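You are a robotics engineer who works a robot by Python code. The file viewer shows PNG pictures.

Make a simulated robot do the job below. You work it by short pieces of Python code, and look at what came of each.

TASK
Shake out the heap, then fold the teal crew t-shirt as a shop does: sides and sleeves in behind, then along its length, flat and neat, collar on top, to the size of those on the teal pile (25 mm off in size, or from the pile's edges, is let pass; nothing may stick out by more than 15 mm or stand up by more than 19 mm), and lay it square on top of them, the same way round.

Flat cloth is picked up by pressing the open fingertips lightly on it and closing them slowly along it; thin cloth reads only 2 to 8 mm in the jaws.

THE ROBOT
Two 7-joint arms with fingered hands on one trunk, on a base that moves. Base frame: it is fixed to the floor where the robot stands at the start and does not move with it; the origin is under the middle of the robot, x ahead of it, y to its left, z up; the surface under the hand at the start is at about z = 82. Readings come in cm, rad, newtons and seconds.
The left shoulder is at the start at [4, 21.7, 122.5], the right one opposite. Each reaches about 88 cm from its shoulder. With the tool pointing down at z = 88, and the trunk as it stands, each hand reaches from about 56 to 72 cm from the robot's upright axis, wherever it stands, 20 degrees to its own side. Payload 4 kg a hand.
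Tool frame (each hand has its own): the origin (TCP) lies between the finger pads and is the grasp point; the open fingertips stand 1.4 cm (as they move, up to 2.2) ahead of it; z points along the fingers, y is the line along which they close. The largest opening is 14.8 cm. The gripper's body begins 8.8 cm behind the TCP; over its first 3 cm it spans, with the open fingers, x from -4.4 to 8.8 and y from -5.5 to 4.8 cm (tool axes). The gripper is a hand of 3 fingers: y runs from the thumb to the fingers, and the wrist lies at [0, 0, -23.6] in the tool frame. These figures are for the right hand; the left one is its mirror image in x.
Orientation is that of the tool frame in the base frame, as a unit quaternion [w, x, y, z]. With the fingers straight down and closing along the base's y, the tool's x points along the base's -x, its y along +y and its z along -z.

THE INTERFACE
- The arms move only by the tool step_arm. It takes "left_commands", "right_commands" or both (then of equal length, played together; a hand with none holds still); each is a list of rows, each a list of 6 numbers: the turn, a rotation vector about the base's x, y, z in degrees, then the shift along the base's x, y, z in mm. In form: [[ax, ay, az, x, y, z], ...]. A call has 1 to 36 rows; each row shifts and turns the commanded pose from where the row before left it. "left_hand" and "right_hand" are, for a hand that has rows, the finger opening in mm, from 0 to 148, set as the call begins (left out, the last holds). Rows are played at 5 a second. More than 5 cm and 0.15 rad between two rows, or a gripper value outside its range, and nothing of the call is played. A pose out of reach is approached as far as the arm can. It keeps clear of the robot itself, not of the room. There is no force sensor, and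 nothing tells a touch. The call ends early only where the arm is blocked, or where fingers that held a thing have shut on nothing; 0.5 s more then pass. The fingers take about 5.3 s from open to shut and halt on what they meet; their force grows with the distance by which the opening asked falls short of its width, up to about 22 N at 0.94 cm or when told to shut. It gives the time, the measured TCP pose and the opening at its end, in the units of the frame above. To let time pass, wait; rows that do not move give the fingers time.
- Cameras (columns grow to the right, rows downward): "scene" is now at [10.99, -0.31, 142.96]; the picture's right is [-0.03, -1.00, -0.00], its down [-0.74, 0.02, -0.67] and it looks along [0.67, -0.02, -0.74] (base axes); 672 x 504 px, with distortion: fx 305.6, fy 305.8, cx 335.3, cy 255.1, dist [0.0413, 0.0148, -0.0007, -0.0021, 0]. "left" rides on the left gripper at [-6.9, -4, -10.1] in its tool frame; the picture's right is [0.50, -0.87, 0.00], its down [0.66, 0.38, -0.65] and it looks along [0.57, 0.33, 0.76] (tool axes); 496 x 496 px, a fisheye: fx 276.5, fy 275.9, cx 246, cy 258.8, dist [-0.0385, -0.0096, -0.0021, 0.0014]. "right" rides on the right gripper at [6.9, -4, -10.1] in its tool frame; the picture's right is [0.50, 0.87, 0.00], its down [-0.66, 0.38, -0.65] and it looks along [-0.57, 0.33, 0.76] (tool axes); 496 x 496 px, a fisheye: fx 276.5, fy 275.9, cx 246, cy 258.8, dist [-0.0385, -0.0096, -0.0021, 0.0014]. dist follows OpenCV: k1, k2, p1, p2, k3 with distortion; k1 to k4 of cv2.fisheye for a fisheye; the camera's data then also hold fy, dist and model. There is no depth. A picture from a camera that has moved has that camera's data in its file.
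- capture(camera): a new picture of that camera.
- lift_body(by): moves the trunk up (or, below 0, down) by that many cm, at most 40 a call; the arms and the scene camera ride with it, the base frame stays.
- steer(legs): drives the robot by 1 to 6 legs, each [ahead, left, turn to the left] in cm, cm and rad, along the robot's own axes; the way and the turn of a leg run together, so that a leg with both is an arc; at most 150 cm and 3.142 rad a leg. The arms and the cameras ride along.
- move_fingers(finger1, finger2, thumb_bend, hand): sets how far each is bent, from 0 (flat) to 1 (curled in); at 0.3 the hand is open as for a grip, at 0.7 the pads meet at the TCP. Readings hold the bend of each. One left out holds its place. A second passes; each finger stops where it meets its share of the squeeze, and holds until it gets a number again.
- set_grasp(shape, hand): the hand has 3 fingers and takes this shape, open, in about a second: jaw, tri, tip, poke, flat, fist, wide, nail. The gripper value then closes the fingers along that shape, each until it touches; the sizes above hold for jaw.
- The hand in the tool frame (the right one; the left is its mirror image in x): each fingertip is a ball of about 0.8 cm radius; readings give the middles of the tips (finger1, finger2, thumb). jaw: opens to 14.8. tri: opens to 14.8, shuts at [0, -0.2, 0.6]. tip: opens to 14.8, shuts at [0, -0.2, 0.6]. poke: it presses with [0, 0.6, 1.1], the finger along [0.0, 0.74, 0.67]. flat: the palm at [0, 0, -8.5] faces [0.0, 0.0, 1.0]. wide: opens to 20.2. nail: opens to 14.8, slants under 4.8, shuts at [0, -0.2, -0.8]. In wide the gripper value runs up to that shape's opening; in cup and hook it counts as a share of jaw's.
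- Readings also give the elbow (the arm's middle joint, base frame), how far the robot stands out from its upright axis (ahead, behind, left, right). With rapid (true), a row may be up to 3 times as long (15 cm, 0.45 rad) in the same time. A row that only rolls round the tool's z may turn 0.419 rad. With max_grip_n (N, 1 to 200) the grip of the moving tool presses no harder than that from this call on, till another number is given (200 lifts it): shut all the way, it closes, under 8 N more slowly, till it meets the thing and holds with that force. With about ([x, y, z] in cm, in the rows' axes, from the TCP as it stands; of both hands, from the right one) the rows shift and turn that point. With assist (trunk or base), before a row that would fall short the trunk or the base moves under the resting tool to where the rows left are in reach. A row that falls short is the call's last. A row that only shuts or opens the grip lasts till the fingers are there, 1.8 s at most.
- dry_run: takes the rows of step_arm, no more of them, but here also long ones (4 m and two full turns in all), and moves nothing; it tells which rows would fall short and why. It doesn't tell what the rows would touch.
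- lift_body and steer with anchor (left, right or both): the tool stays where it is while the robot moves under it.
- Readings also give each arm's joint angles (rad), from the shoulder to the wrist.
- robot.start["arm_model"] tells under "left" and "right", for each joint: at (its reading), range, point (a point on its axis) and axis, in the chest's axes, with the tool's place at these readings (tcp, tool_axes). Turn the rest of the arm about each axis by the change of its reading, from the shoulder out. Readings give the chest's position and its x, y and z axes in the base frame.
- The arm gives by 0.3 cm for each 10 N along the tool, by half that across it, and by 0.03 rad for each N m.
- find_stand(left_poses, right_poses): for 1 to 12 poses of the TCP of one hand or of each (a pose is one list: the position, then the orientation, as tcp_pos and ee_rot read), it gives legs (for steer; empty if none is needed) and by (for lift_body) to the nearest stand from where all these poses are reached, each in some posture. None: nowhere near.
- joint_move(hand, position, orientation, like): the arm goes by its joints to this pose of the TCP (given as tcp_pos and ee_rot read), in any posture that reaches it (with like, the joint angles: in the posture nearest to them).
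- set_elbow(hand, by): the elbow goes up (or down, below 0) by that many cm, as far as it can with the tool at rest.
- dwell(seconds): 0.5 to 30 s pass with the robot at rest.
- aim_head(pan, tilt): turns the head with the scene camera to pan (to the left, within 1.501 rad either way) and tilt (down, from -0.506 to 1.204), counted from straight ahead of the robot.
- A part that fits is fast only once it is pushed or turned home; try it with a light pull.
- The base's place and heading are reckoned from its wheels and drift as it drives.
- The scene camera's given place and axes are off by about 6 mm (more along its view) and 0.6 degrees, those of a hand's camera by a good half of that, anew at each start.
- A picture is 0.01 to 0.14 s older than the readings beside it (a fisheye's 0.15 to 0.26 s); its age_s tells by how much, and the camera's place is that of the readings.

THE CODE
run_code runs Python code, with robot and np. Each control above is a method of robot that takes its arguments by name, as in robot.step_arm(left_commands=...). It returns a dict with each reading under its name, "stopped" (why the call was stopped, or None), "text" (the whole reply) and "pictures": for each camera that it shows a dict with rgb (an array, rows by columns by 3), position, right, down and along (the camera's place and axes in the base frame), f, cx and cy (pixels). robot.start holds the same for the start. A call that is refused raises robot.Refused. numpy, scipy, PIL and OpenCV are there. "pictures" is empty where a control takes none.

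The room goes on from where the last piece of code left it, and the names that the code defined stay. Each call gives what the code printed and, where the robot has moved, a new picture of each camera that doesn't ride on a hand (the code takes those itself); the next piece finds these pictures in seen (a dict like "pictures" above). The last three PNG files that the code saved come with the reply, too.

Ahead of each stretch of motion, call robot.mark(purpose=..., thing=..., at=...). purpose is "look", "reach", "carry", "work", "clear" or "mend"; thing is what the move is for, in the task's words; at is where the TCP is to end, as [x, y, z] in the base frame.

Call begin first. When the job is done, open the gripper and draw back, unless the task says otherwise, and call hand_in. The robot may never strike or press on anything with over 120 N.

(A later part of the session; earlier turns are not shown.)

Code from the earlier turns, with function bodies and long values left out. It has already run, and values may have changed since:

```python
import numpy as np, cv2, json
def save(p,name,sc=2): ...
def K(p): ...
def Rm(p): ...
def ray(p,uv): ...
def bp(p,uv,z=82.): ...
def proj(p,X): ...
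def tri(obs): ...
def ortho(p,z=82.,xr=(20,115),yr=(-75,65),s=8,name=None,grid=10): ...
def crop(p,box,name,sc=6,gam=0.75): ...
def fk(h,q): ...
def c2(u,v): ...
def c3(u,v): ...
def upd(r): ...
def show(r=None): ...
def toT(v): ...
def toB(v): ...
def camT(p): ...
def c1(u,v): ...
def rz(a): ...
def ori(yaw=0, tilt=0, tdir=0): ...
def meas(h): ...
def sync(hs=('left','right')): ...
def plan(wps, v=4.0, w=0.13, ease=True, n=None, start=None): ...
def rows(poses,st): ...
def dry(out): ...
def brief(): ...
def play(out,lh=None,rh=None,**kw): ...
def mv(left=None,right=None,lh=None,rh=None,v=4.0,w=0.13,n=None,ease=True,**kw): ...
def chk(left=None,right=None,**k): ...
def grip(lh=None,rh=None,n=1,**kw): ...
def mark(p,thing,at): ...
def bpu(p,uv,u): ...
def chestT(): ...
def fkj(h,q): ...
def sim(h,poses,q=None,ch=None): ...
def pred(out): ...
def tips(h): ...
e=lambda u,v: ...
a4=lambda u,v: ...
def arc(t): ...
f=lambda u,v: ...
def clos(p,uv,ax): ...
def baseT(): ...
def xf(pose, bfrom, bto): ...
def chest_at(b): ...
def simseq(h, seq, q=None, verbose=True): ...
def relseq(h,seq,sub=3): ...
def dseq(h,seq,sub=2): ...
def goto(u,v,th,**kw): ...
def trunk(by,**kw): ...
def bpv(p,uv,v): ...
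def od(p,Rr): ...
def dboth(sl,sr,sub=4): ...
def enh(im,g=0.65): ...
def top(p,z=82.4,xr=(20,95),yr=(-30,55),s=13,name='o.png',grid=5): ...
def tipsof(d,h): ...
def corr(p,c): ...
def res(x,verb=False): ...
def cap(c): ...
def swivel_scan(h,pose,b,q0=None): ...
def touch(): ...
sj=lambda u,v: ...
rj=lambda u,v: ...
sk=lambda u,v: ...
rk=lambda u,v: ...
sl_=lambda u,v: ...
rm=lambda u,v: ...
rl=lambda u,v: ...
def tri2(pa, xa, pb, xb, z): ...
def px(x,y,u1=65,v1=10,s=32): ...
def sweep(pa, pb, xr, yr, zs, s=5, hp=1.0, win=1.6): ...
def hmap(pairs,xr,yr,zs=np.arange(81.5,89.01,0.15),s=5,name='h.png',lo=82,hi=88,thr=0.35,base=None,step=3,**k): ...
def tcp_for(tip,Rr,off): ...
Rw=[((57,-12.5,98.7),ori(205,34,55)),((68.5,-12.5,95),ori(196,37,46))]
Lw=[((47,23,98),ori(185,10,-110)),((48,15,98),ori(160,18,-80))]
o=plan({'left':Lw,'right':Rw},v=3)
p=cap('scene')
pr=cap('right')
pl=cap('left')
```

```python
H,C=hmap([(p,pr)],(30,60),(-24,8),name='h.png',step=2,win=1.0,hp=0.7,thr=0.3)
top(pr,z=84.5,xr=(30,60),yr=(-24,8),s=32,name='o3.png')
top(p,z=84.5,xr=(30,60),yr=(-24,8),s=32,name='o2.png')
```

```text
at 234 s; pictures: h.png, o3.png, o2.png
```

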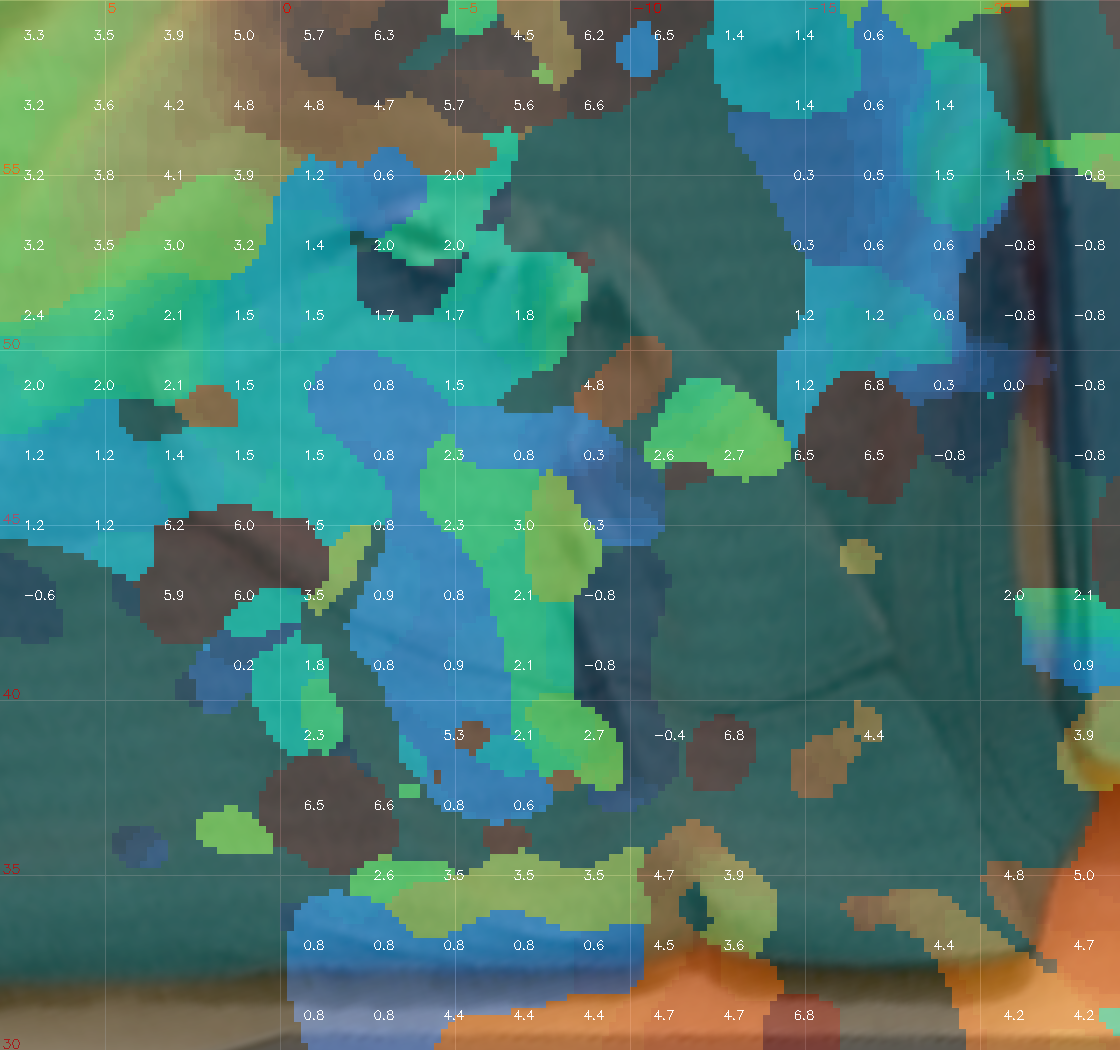

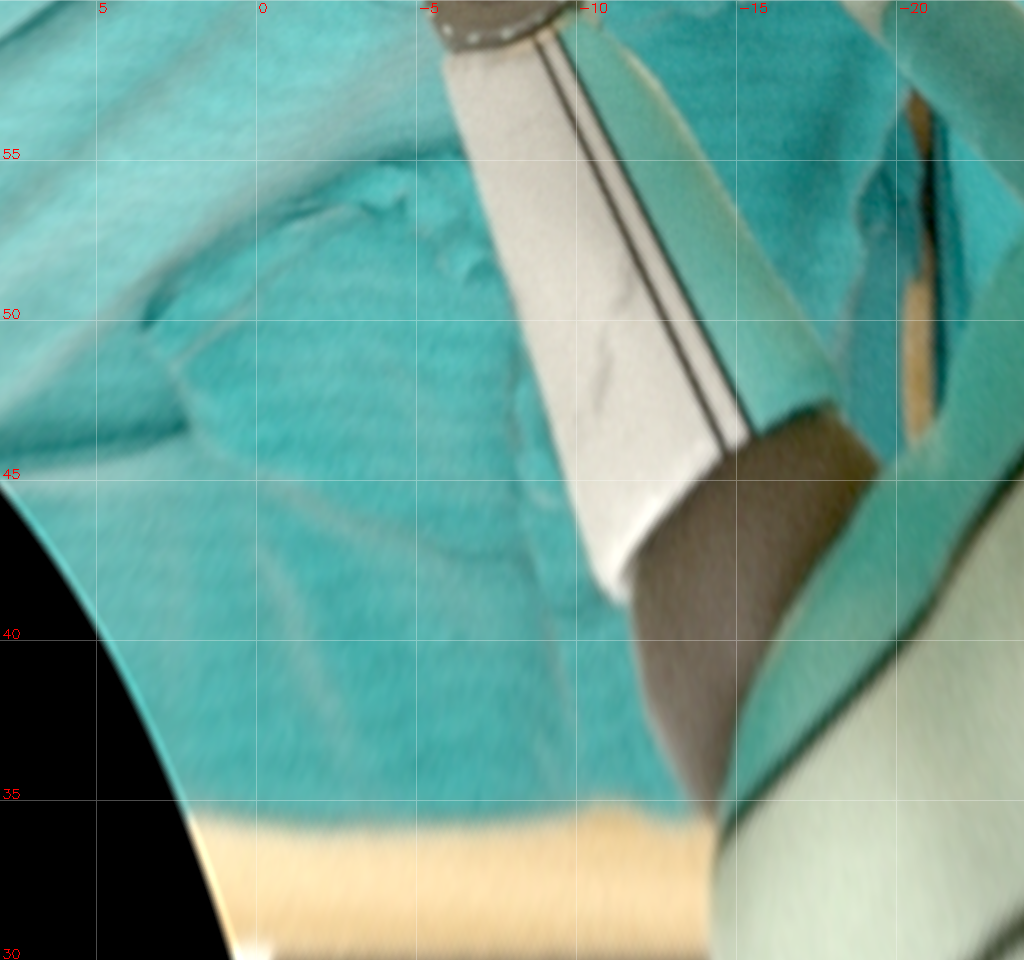

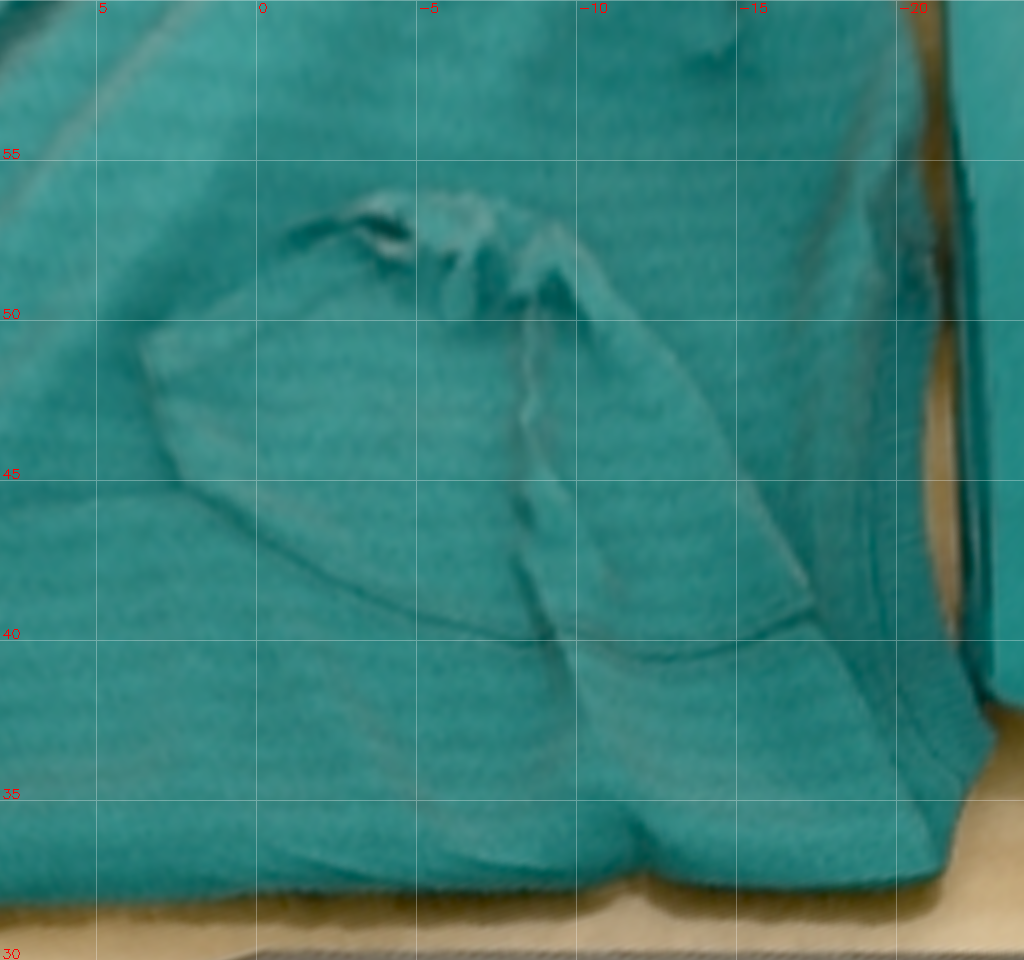

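```python
mark('work','teal t-shirt, fold far sleeve in',(45.5,-12,90.5))
Rw=[((60,-12,97.5),ori(203,35,53)),((52,-12,96.2),ori(209,33,59)),((45.8,-12,90.8),ori(215,30,65))]
mv(right=Rw,v=2.8)
p=cap('scene'); 
pr=cap('right'); crop(pr,(100,20,480,330),'c.png',3.2)
pl=cap('left'); save(pl,'l.png')
top(p,z=83.2,xr=(25,70),yr=(-30,50),s=15,name='o2.png')
brief()
```

```text
left tcp [48.09 15.02 97.93] err [ 0.09  0.02 -0.07] z-axis [ 0.05 -0.31 -0.95] w 4.58 elbow [ 26.  41. 119.] q [1.569, 1.073, -1.492, 1.906, -1.874, 1.649, 1.553]
right tcp [ 45.84 -11.86  90.77] err [ 0.04  0.14 -0.03] z-axis [ 0.21  0.45 -0.87] w 0.0 elbow [ 38. -49. 122.] q [1.714, 0.499, -2.005, 2.124, -2.232, 0.871, -0.606]
base [  1.1 -11.7] -0.004 chest z 118.28 t 237.3 stopped None
at 238 s; pictures: scene, c.png, l.png, o2.png
```

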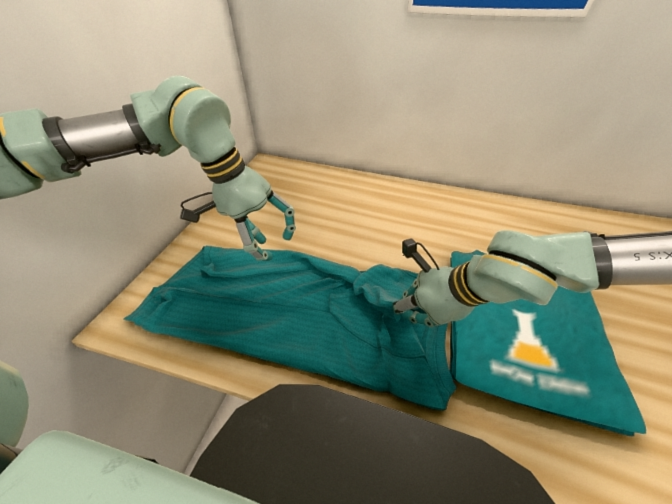

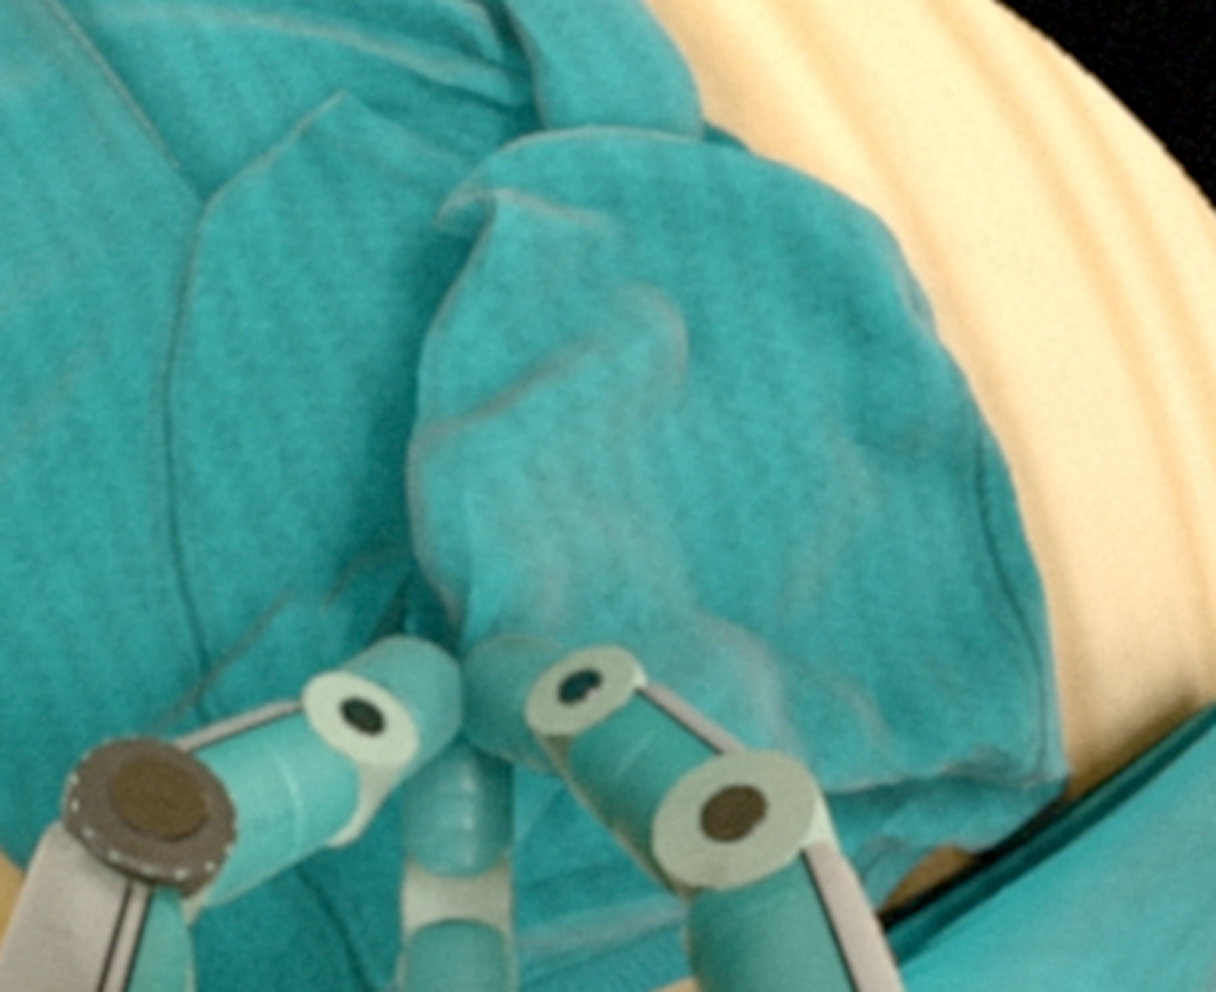

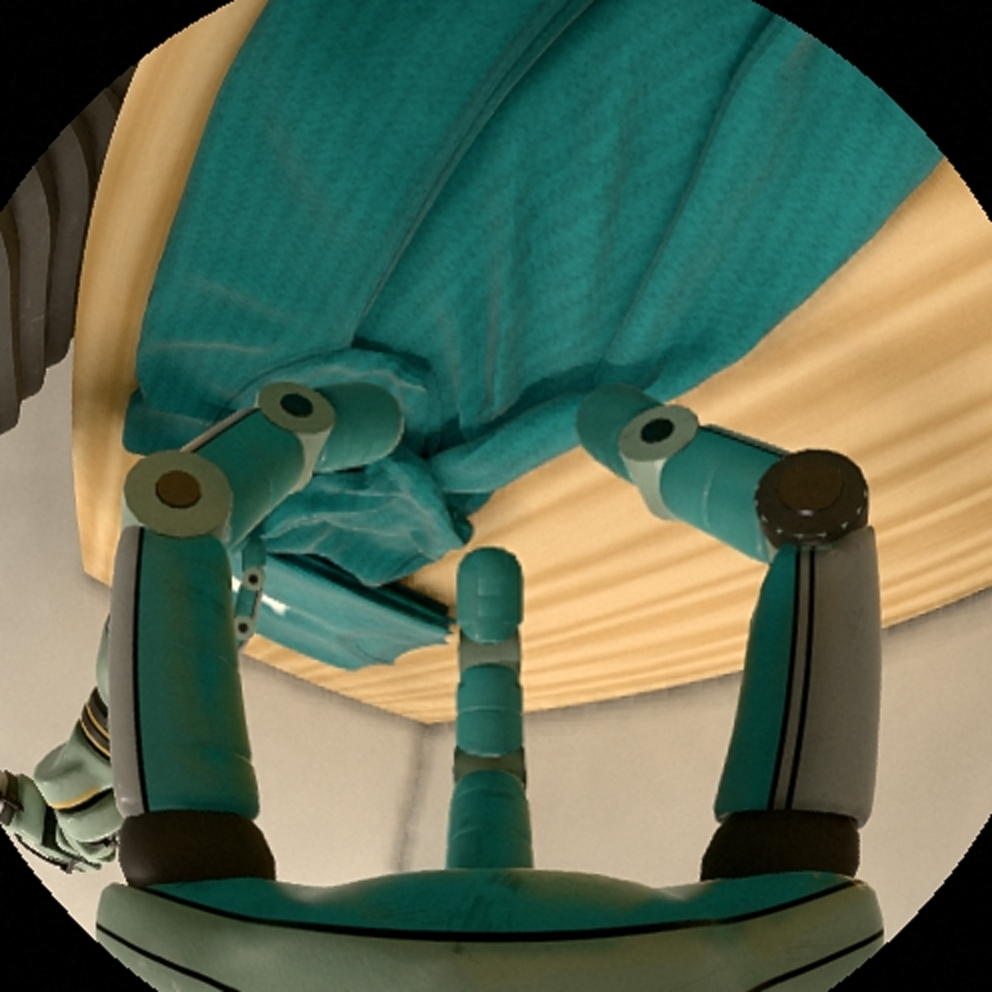

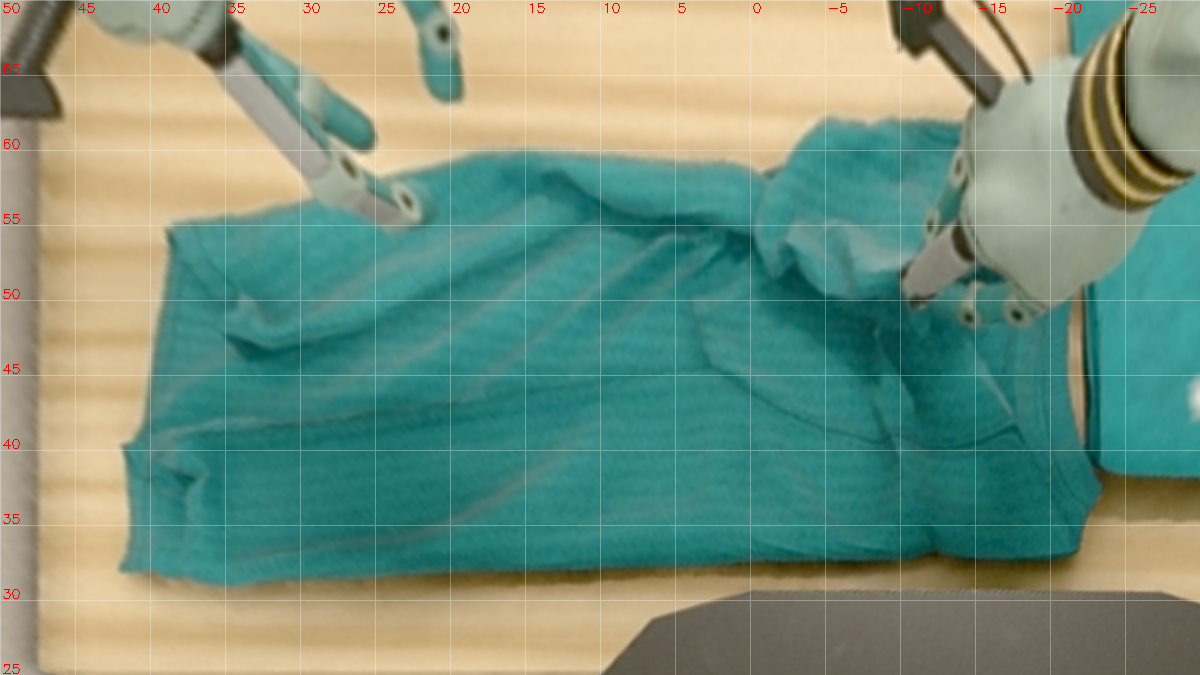

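```python
mark('mend','teal t-shirt, far flap hem corner',(48,34,85))
Lw=[((48,24,96),ori(188,13,-130)),((48,33,90.5),ori(210,16,175))]
o=plan({'left':Lw},v=3.2); pred(o)
s=sim('left',o['left']); print(max(x[1][1] for x in s))
mv(left=Lw,v=3.2,lh=42)
p=cap('scene'); 
pl=cap('left'); save(pl,'l.png')
top(pl,z=83.6,xr=(38,62),yr=(18,46),s=38,name='o.png',grid=2)
top(p,z=83.6,xr=(38,62),yr=(18,46),s=38,name='o2.png',grid=2)
brief()
```

```text
left rows 11 elbow end [ 28.  39. 118.] max v 41.0 min z 118.0 q end [ 1.6   1.   -1.79  1.36 -2.11  2.02  1.77] qmin [ 1.6  1.  -1.8  1.4 -2.1  1.7  1.6] qmax [ 1.6  1.1 -1.5  1.9 -1.9  2.   1.8]
40.63557038744852
left tcp [48.07 33.08 90.44] err [ 0.07  0.08 -0.06] z-axis [-0.28  0.02 -0.96] w 4.23 elbow [ 27.  39. 118.] q [1.593, 1.012, -1.773, 1.381, -2.133, 2.039, 1.775]
right tcp [ 45.87 -11.87  90.8 ] err [0.07 0.13 0.  ] z-axis [ 0.21  0.45 -0.87] w 0.0 elbow [ 38. -49. 122.] q [1.716, 0.501, -2.005, 2.124, -2.229, 0.871, -0.607]
base [  1.1 -11.7] -0.004 chest z 118.28 t 240.5 stopped None
at 241 s; pictures: scene, l.png, o.png, o2.png
```

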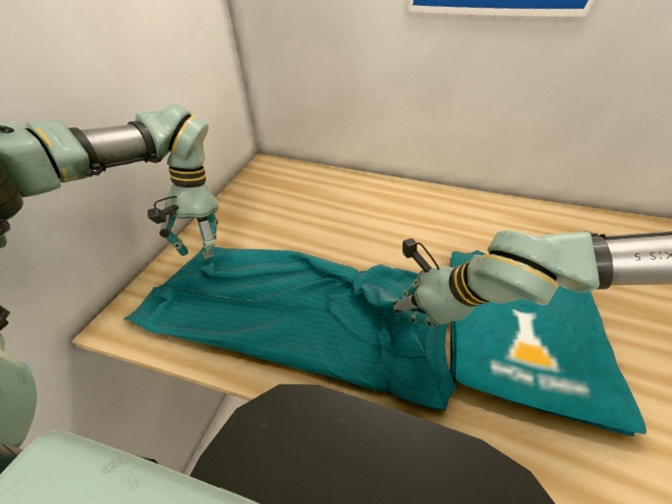

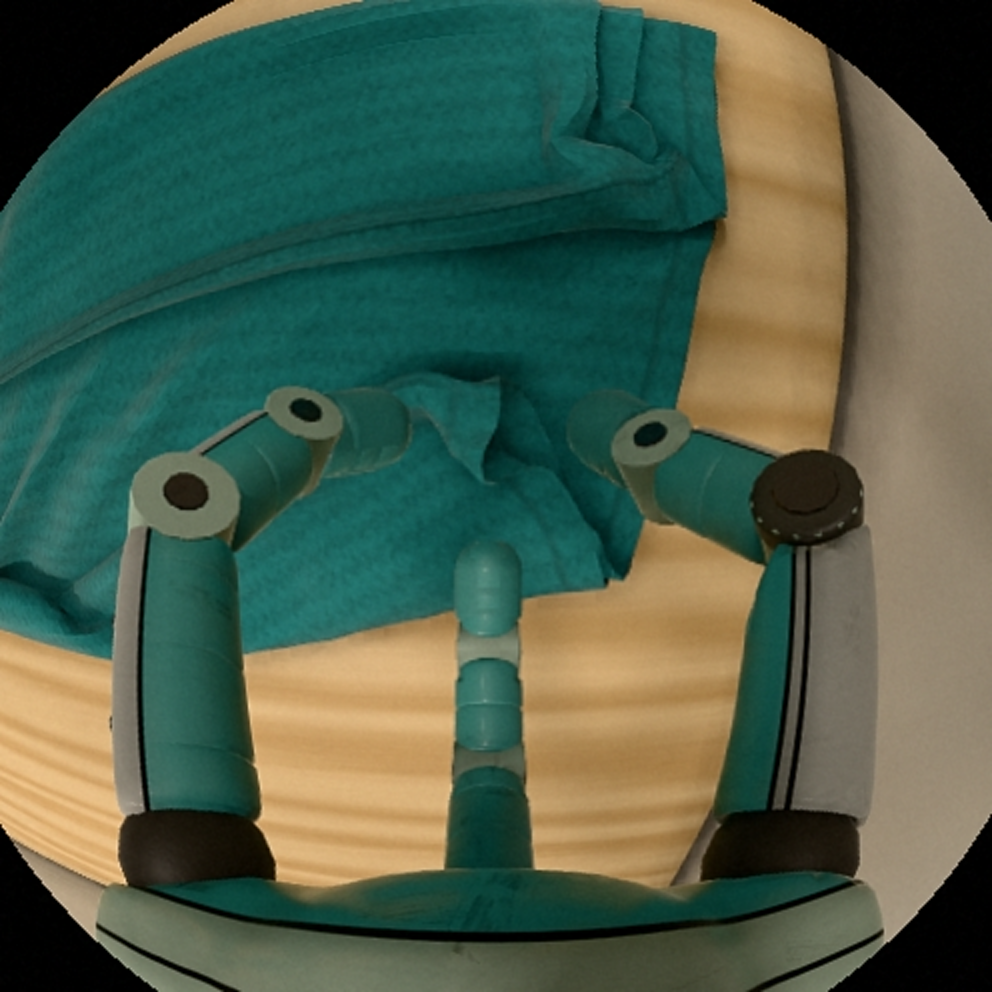

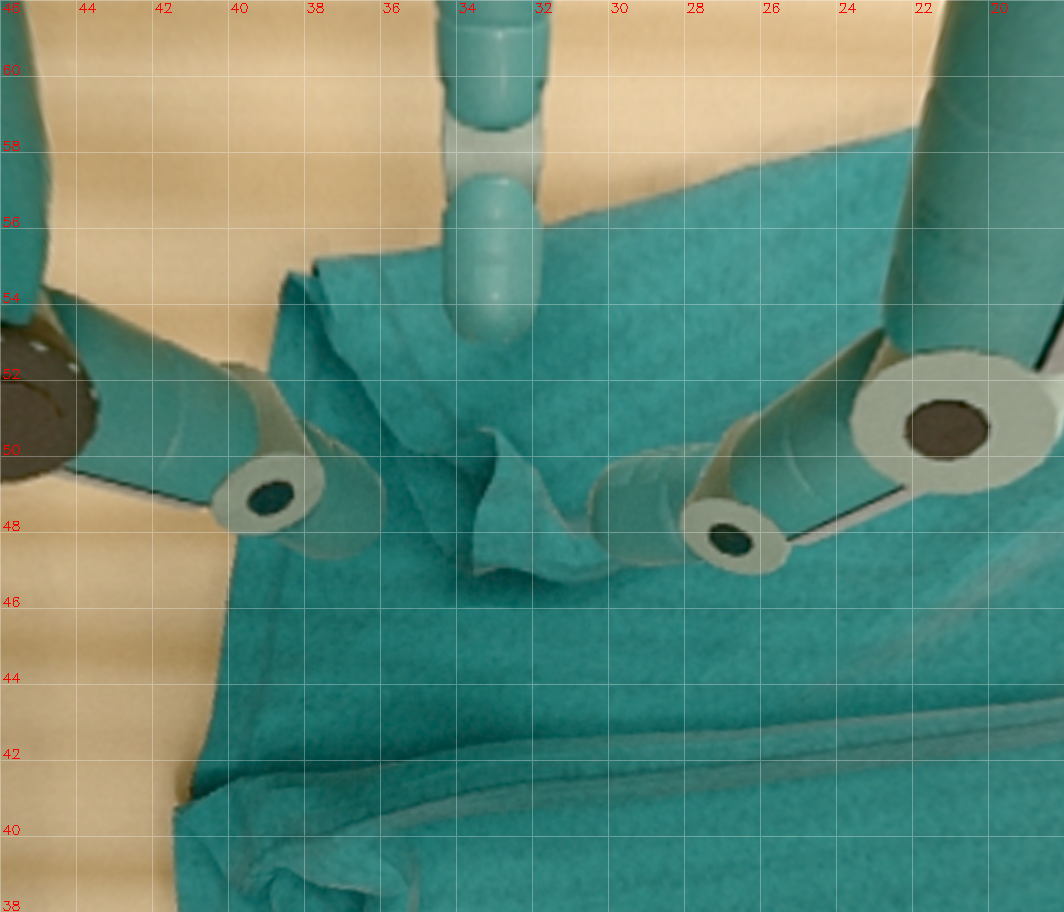

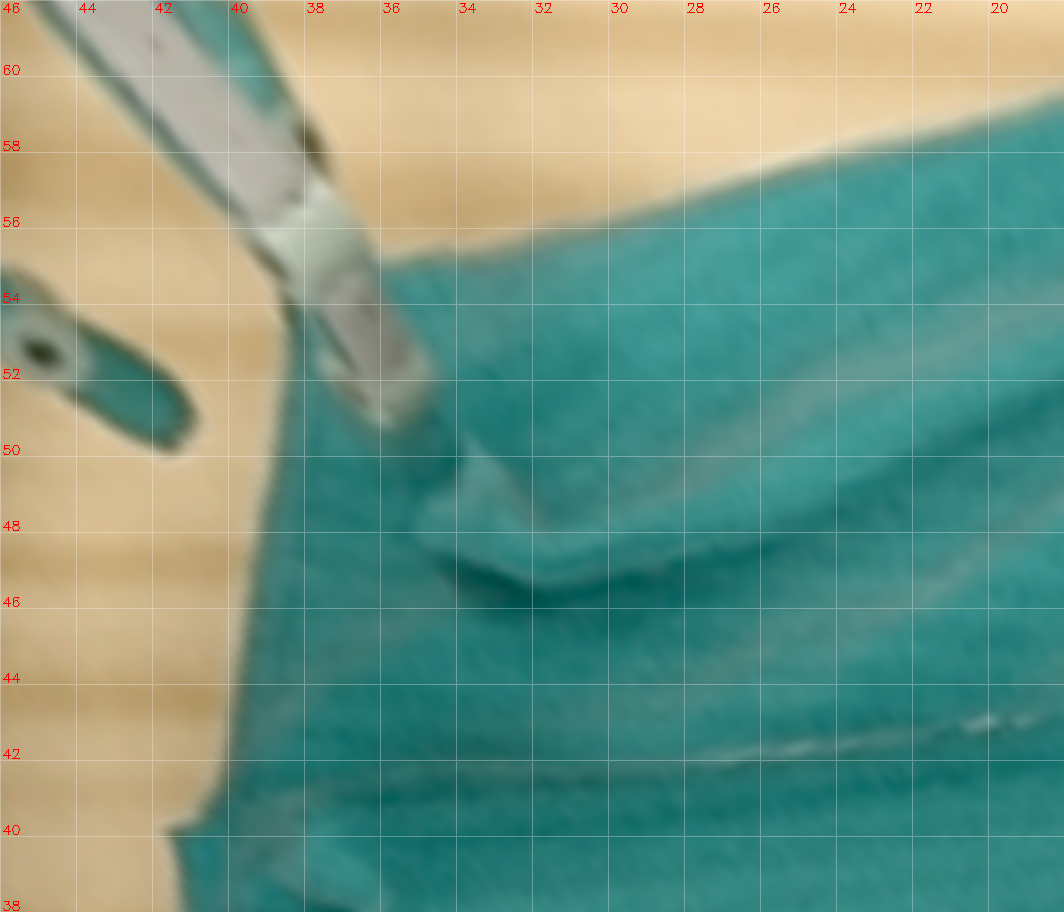

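```python
OL=ori(210,11,170)
Lw=[((48.2,32.7,85.0),OL)]
o=plan({'left':Lw},v=2.2); s=sim('left',o['left']); print(max(x[1][1] for x in s))
mv(left=Lw,v=2.2,lh=34)
pl=cap('left'); crop(pl,(130,130,370,330),'c.png',4); print(tips('left').round(1))
```

```text
39.877161851289856
[[47.  30.6 84.6]
 [50.5 32.8 83.8]
 [47.  35.  84.7]]
at 242 s; pictures: scene, c.png
```

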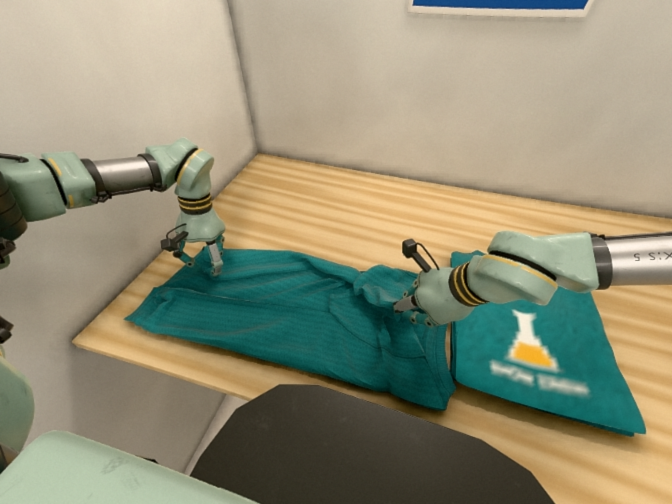

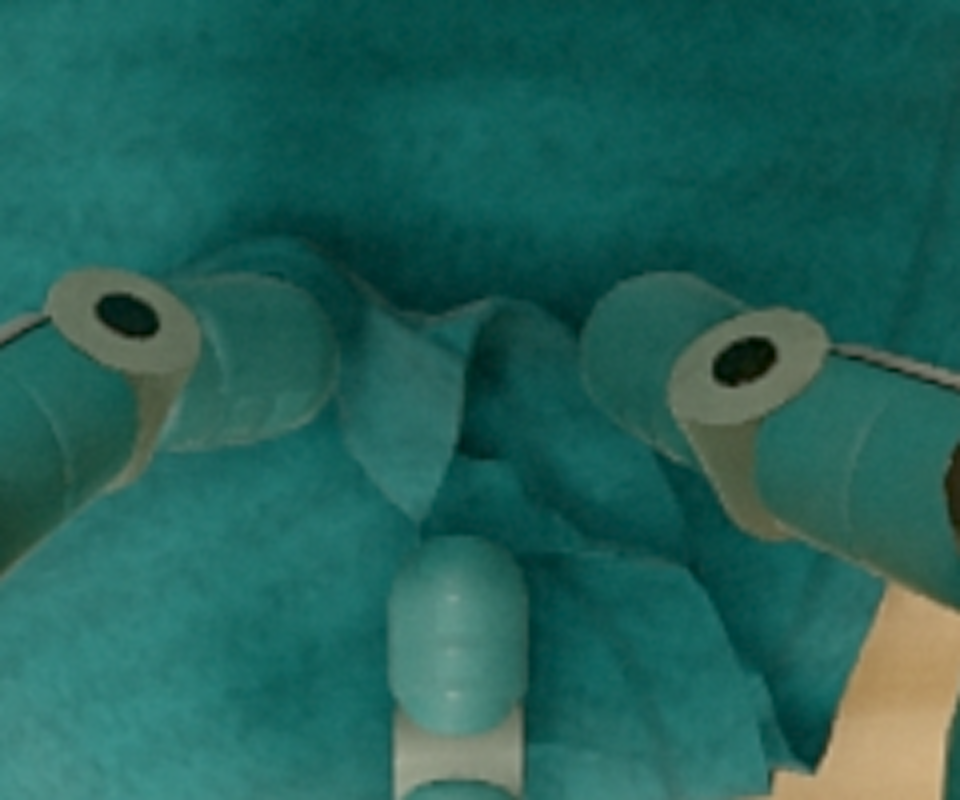

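```python
mv(left=[((48.3,32.2,84.9),None)],n=7,ease=False,lh=0)
pl=cap('left'); crop(pl,(130,130,370,330),'c.png',4); touch()
Lw=[((48.6,34,86.3),ori(210,14,165)),((49.0,37.6,86.3),ori(210,18,160))]
o=plan({'left':Lw},v=1.6); s=sim('left',o['left']); print(max(x[1][1] for x in s))
if max(x[1][1] for x in s)<41: mv(left=Lw,v=1.6)
p=cap('scene'); pl=cap('left'); 
top(pl,z=83.0,xr=(30,65),yr=(2,48),s=22,name='o.png')
top(p,z=83.2,xr=(25,70),yr=(-30,50),s=15,name='o2.png')
```

```text
left cmd z 84.90 err [0.1  0.12 0.  ] tips [[-0.59, 0.32, 0.77], [0.46, 0.35, 0.8], [0.02, -0.39, 0.72]] 0.0
right cmd z 90.80 err [0.08 0.13 0.  ] tips [[0.76, 0.44, 0.94], [-0.73, 0.57, 0.75], [0.01, -0.91, 0.8]] 0.0
39.59301960337733
at 247 s; pictures: scene, c.png, o.png, o2.png
```

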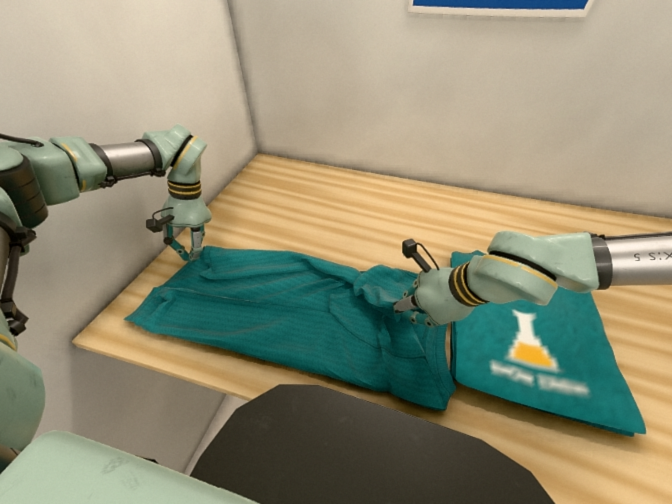

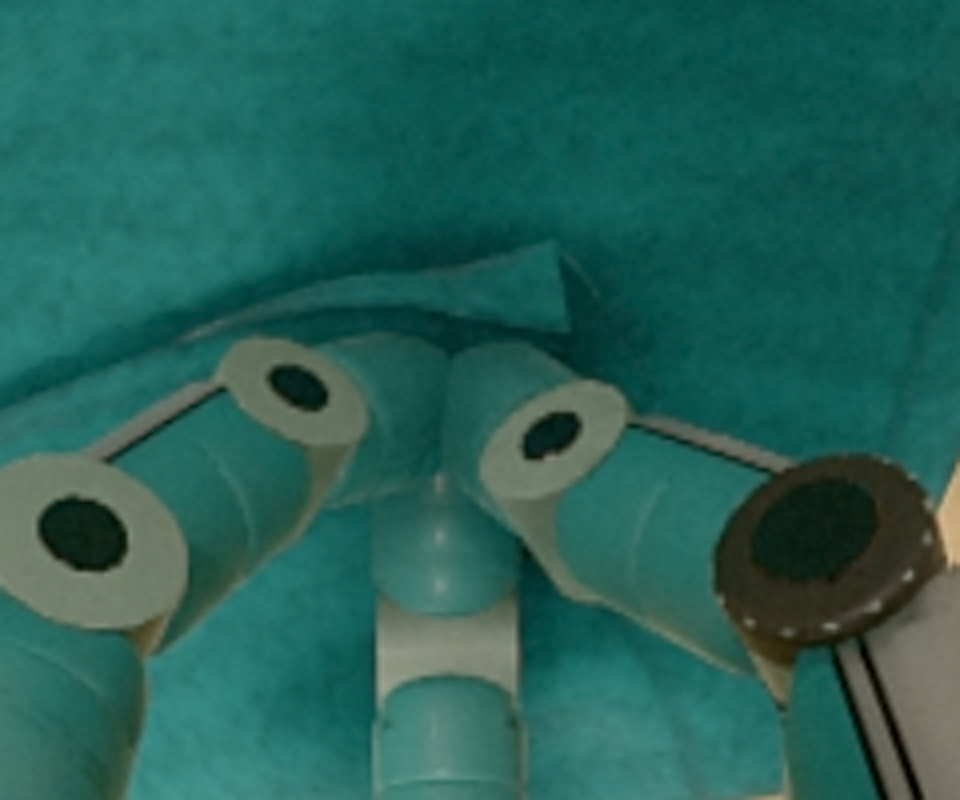

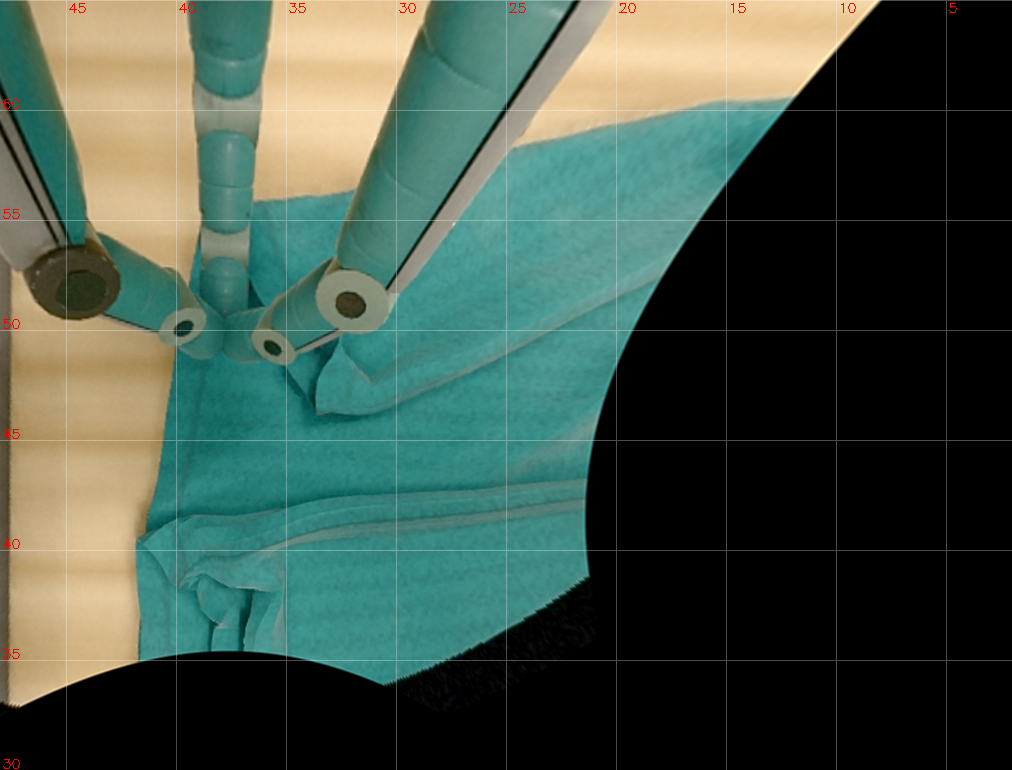

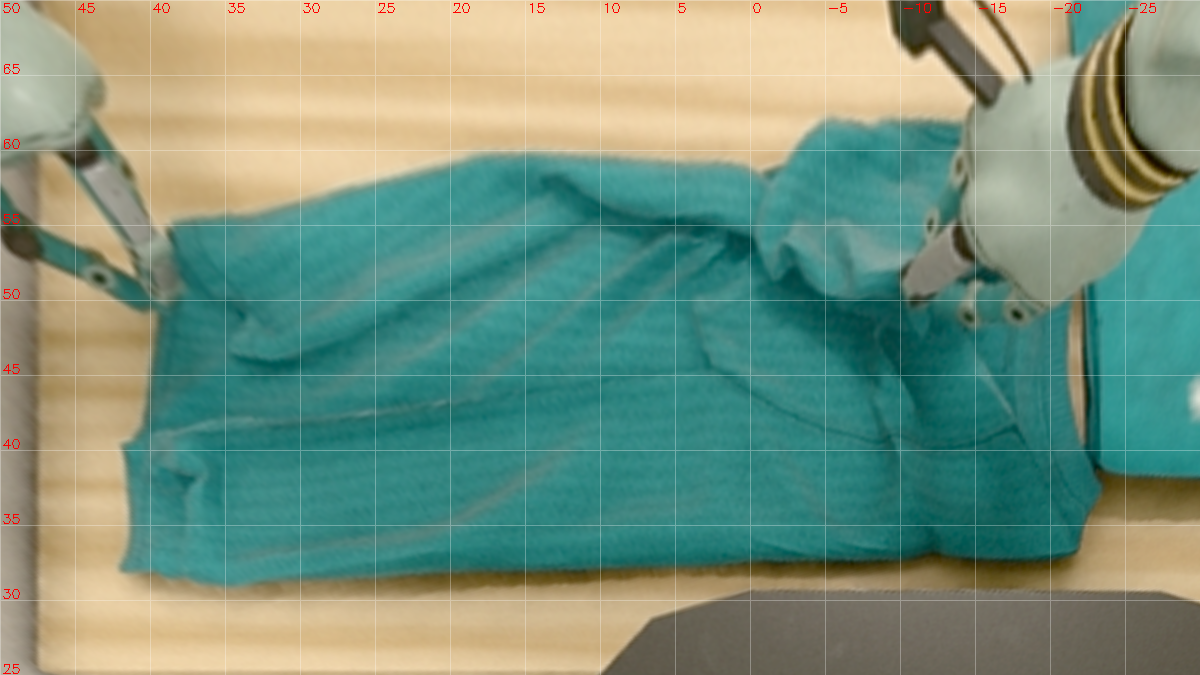

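```python
top(pl,z=83.4,xr=(41,57),yr=(24,42),s=56,name='o.png',grid=1)
top(p,z=83.4,xr=(41,57),yr=(24,42),s=56,name='o2.png',grid=1)
```

```text
at 247 s; pictures: o.png, o2.png
```

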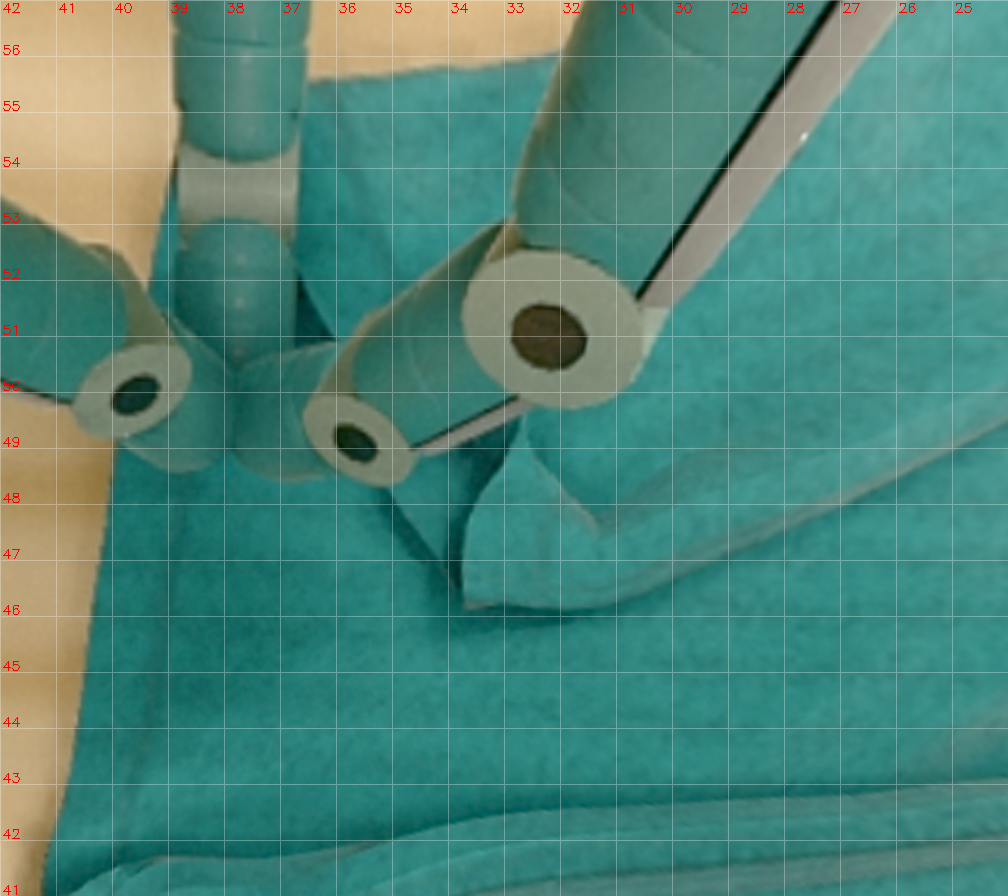

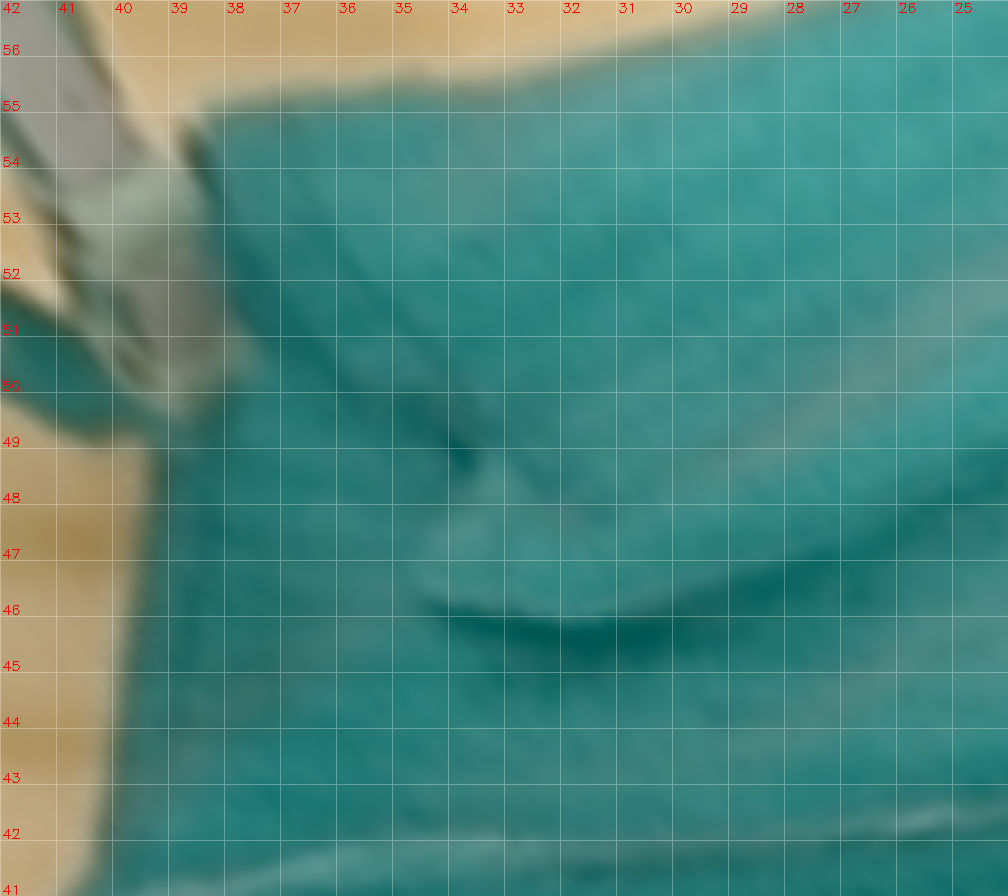

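```python
FAR=(2.0,1.15,0.6)
for t in (5,7,9,11):
    OL=ori(210,t,175); a=tcp_for((48.4,32.5,83.55),OL,FAR)
    s=sim('left',plan({'left':[((47,34,87),OL),(a,OL)]})['left']); print(t,a.round(2),s[-1][1].round(1),[(a+OL@np.array(x)).round(1) for x in ((-2,1.15,.6),(0,-2.3,.6))])
```

```text
5 [46.15 32.49 84.35] [ 23.1  42.2 115.1] [array([44.9, 30.5, 83.8]), array([45. , 34.5, 83.9])]
7 [46.18 32.49 84.43] [ 23.8  41.8 115.1] [array([45. , 30.5, 83.9]), array([45. , 34.5, 84. ])]
9 [46.21 32.49 84.5 ] [ 24.6  41.4 115.2] [array([45. , 30.5, 84.1]), array([45. , 34.5, 84.1])]
11 [46.25 32.48 84.58] [ 25.3  40.9 115.3] [array([45. , 30.5, 84.2]), array([45. , 34.5, 84.2])]
at 247 s; pictures: none, as the robot has not moved
```

```python
for y,t,az in ((165,16,195),(165,18,195),(160,16,190),(170,18,200),(170,20,200)):
    OL=ori(y,t,az); a=tcp_for((47.3,31.4,83.7),OL,FAR)
    s=sim('left',plan({'left':[((47,34,87),OL),(a,OL)]})['left']); print(y,t,az,a.round(2),s[-1][1].round(1),[(a+OL@np.array(x)).round(1) for x in ((-2,1.15,.6),(0,-2.3,.6))], (a+OL@np.array([-6.9,-4,-10.1])).round(1))
```

```text
165 16 195 [45.87 33.08 84.6 ] [ 26.2  40.4 115.9] [array([43.6, 32.5, 84.7]), array([46.3, 35.3, 83.7])] [43.1 39.5 95.4]
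165 18 195 [45.9  33.09 84.63] [ 26.9  39.9 115.8] [array([43.6, 32.5, 84.8]), array([46.3, 35.3, 83.7])] [43.5 39.6 95.5]
160 16 190 [46.02 33.2  84.6 ] [ 26.5  40.1 116. ] [array([43.7, 32.8, 84.7]), array([46.6, 35.3, 83.7])] [43.8 39.8 95.4]
170 18 200 [45.76 32.96 84.63] [ 26.4  40.2 115.6] [array([43.5, 32.2, 84.8]), array([45.9, 35.1, 83.7])] [42.8 39.2 95.5]
170 20 200 [45.79 32.97 84.66] [ 27.1  39.7 115.5] [array([43.6, 32.2, 84.9]), array([45.9, 35.1, 83.7])] [43.2 39.4 95.5]
at 247 s; pictures: none, as the robot has not moved
```

```python
OL=ori(160,16,190); a=tcp_for((47.4,31.5,83.7),OL,FAR); b=tcp_for((47.4,31.5,83.6),OL,(0.6,0.35,0.7)); print(a,b)
mark('mend','teal t-shirt, far flap hem corner',b)
Lw=[((47.2,35,87.2),ori(178,17,180)),(a+np.array([0,0,1.6]),OL),(a,OL)]
mv(left=Lw,v=2.2,lh=30)
pl=cap('left'); crop(pl,(130,130,370,330),'c.png',4); print(tips('left').round(1)); touch()
```

```text
[46.12094904 33.30118845 84.59568344] [47.15905334 32.06992742 84.36787202]
[[43.8 33.  84.7]
 [47.4 31.7 83.6]
 [46.8 35.6 83.7]]
left cmd z 84.60 err [ 0.1   0.12 -0.02] tips [[-2.03, 1.16, 0.57], [1.96, 1.13, 0.69], [-0.03, -2.32, 0.61]] 3.08
right cmd z 90.80 err [ 0.1   0.14 -0.01] tips [[0.76, 0.44, 0.94], [-0.73, 0.57, 0.75], [0.01, -0.91, 0.8]] 0.0
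at 250 s; pictures: scene, c.png
```

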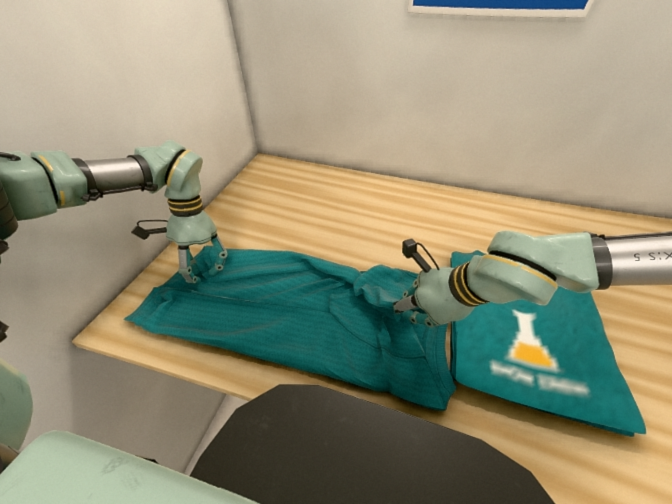

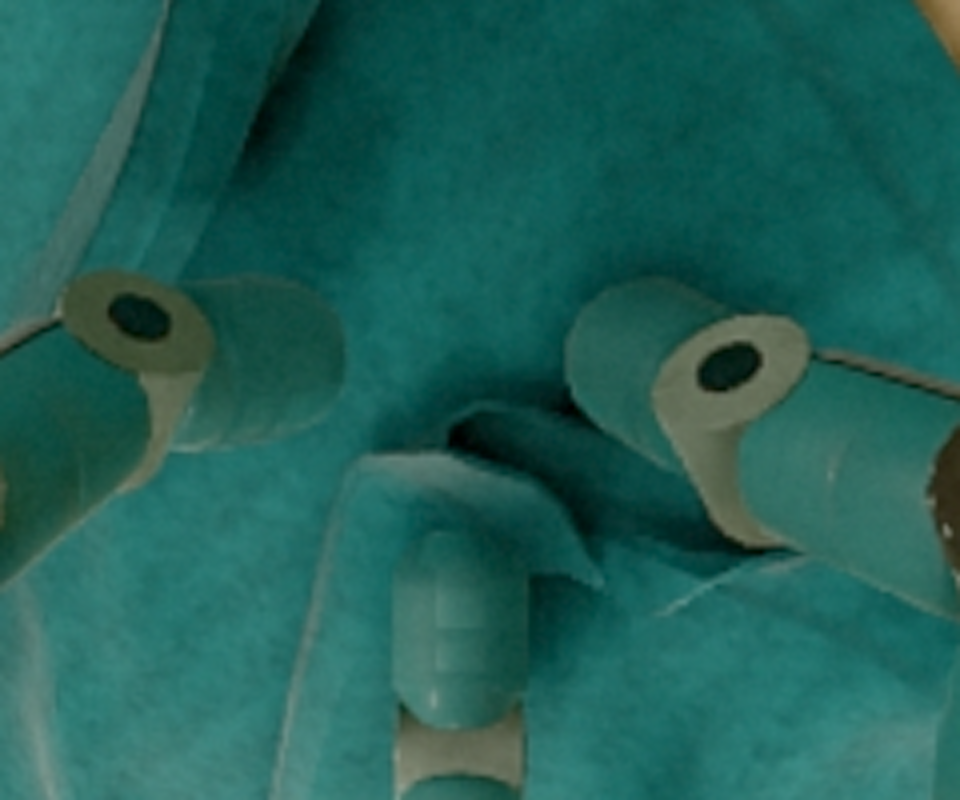

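```python
mv(left=[(b,None),(b,None)],n=6,ease=False,lh=0)
grip(lh=0,n=2)
pl=cap('left'); crop(pl,(130,130,370,330),'c.png',4); print(tips('left').round(1)); touch()
```

```text
[[46.6 32.  83.9]
 [47.7 31.2 83.5]
 [47.4 32.7 83.6]]
left cmd z 84.37 err [ 0.12  0.11 -0.04] tips [[-0.5, 0.3, 0.64], [0.89, 0.66, 0.71], [0.08, -0.61, 0.7]] 0.0
right cmd z 90.80 err [0.08 0.14 0.  ] tips [[0.76, 0.44, 0.94], [-0.73, 0.57, 0.75], [0.01, -0.91, 0.8]] 0.0
at 252 s; pictures: scene, c.png
```

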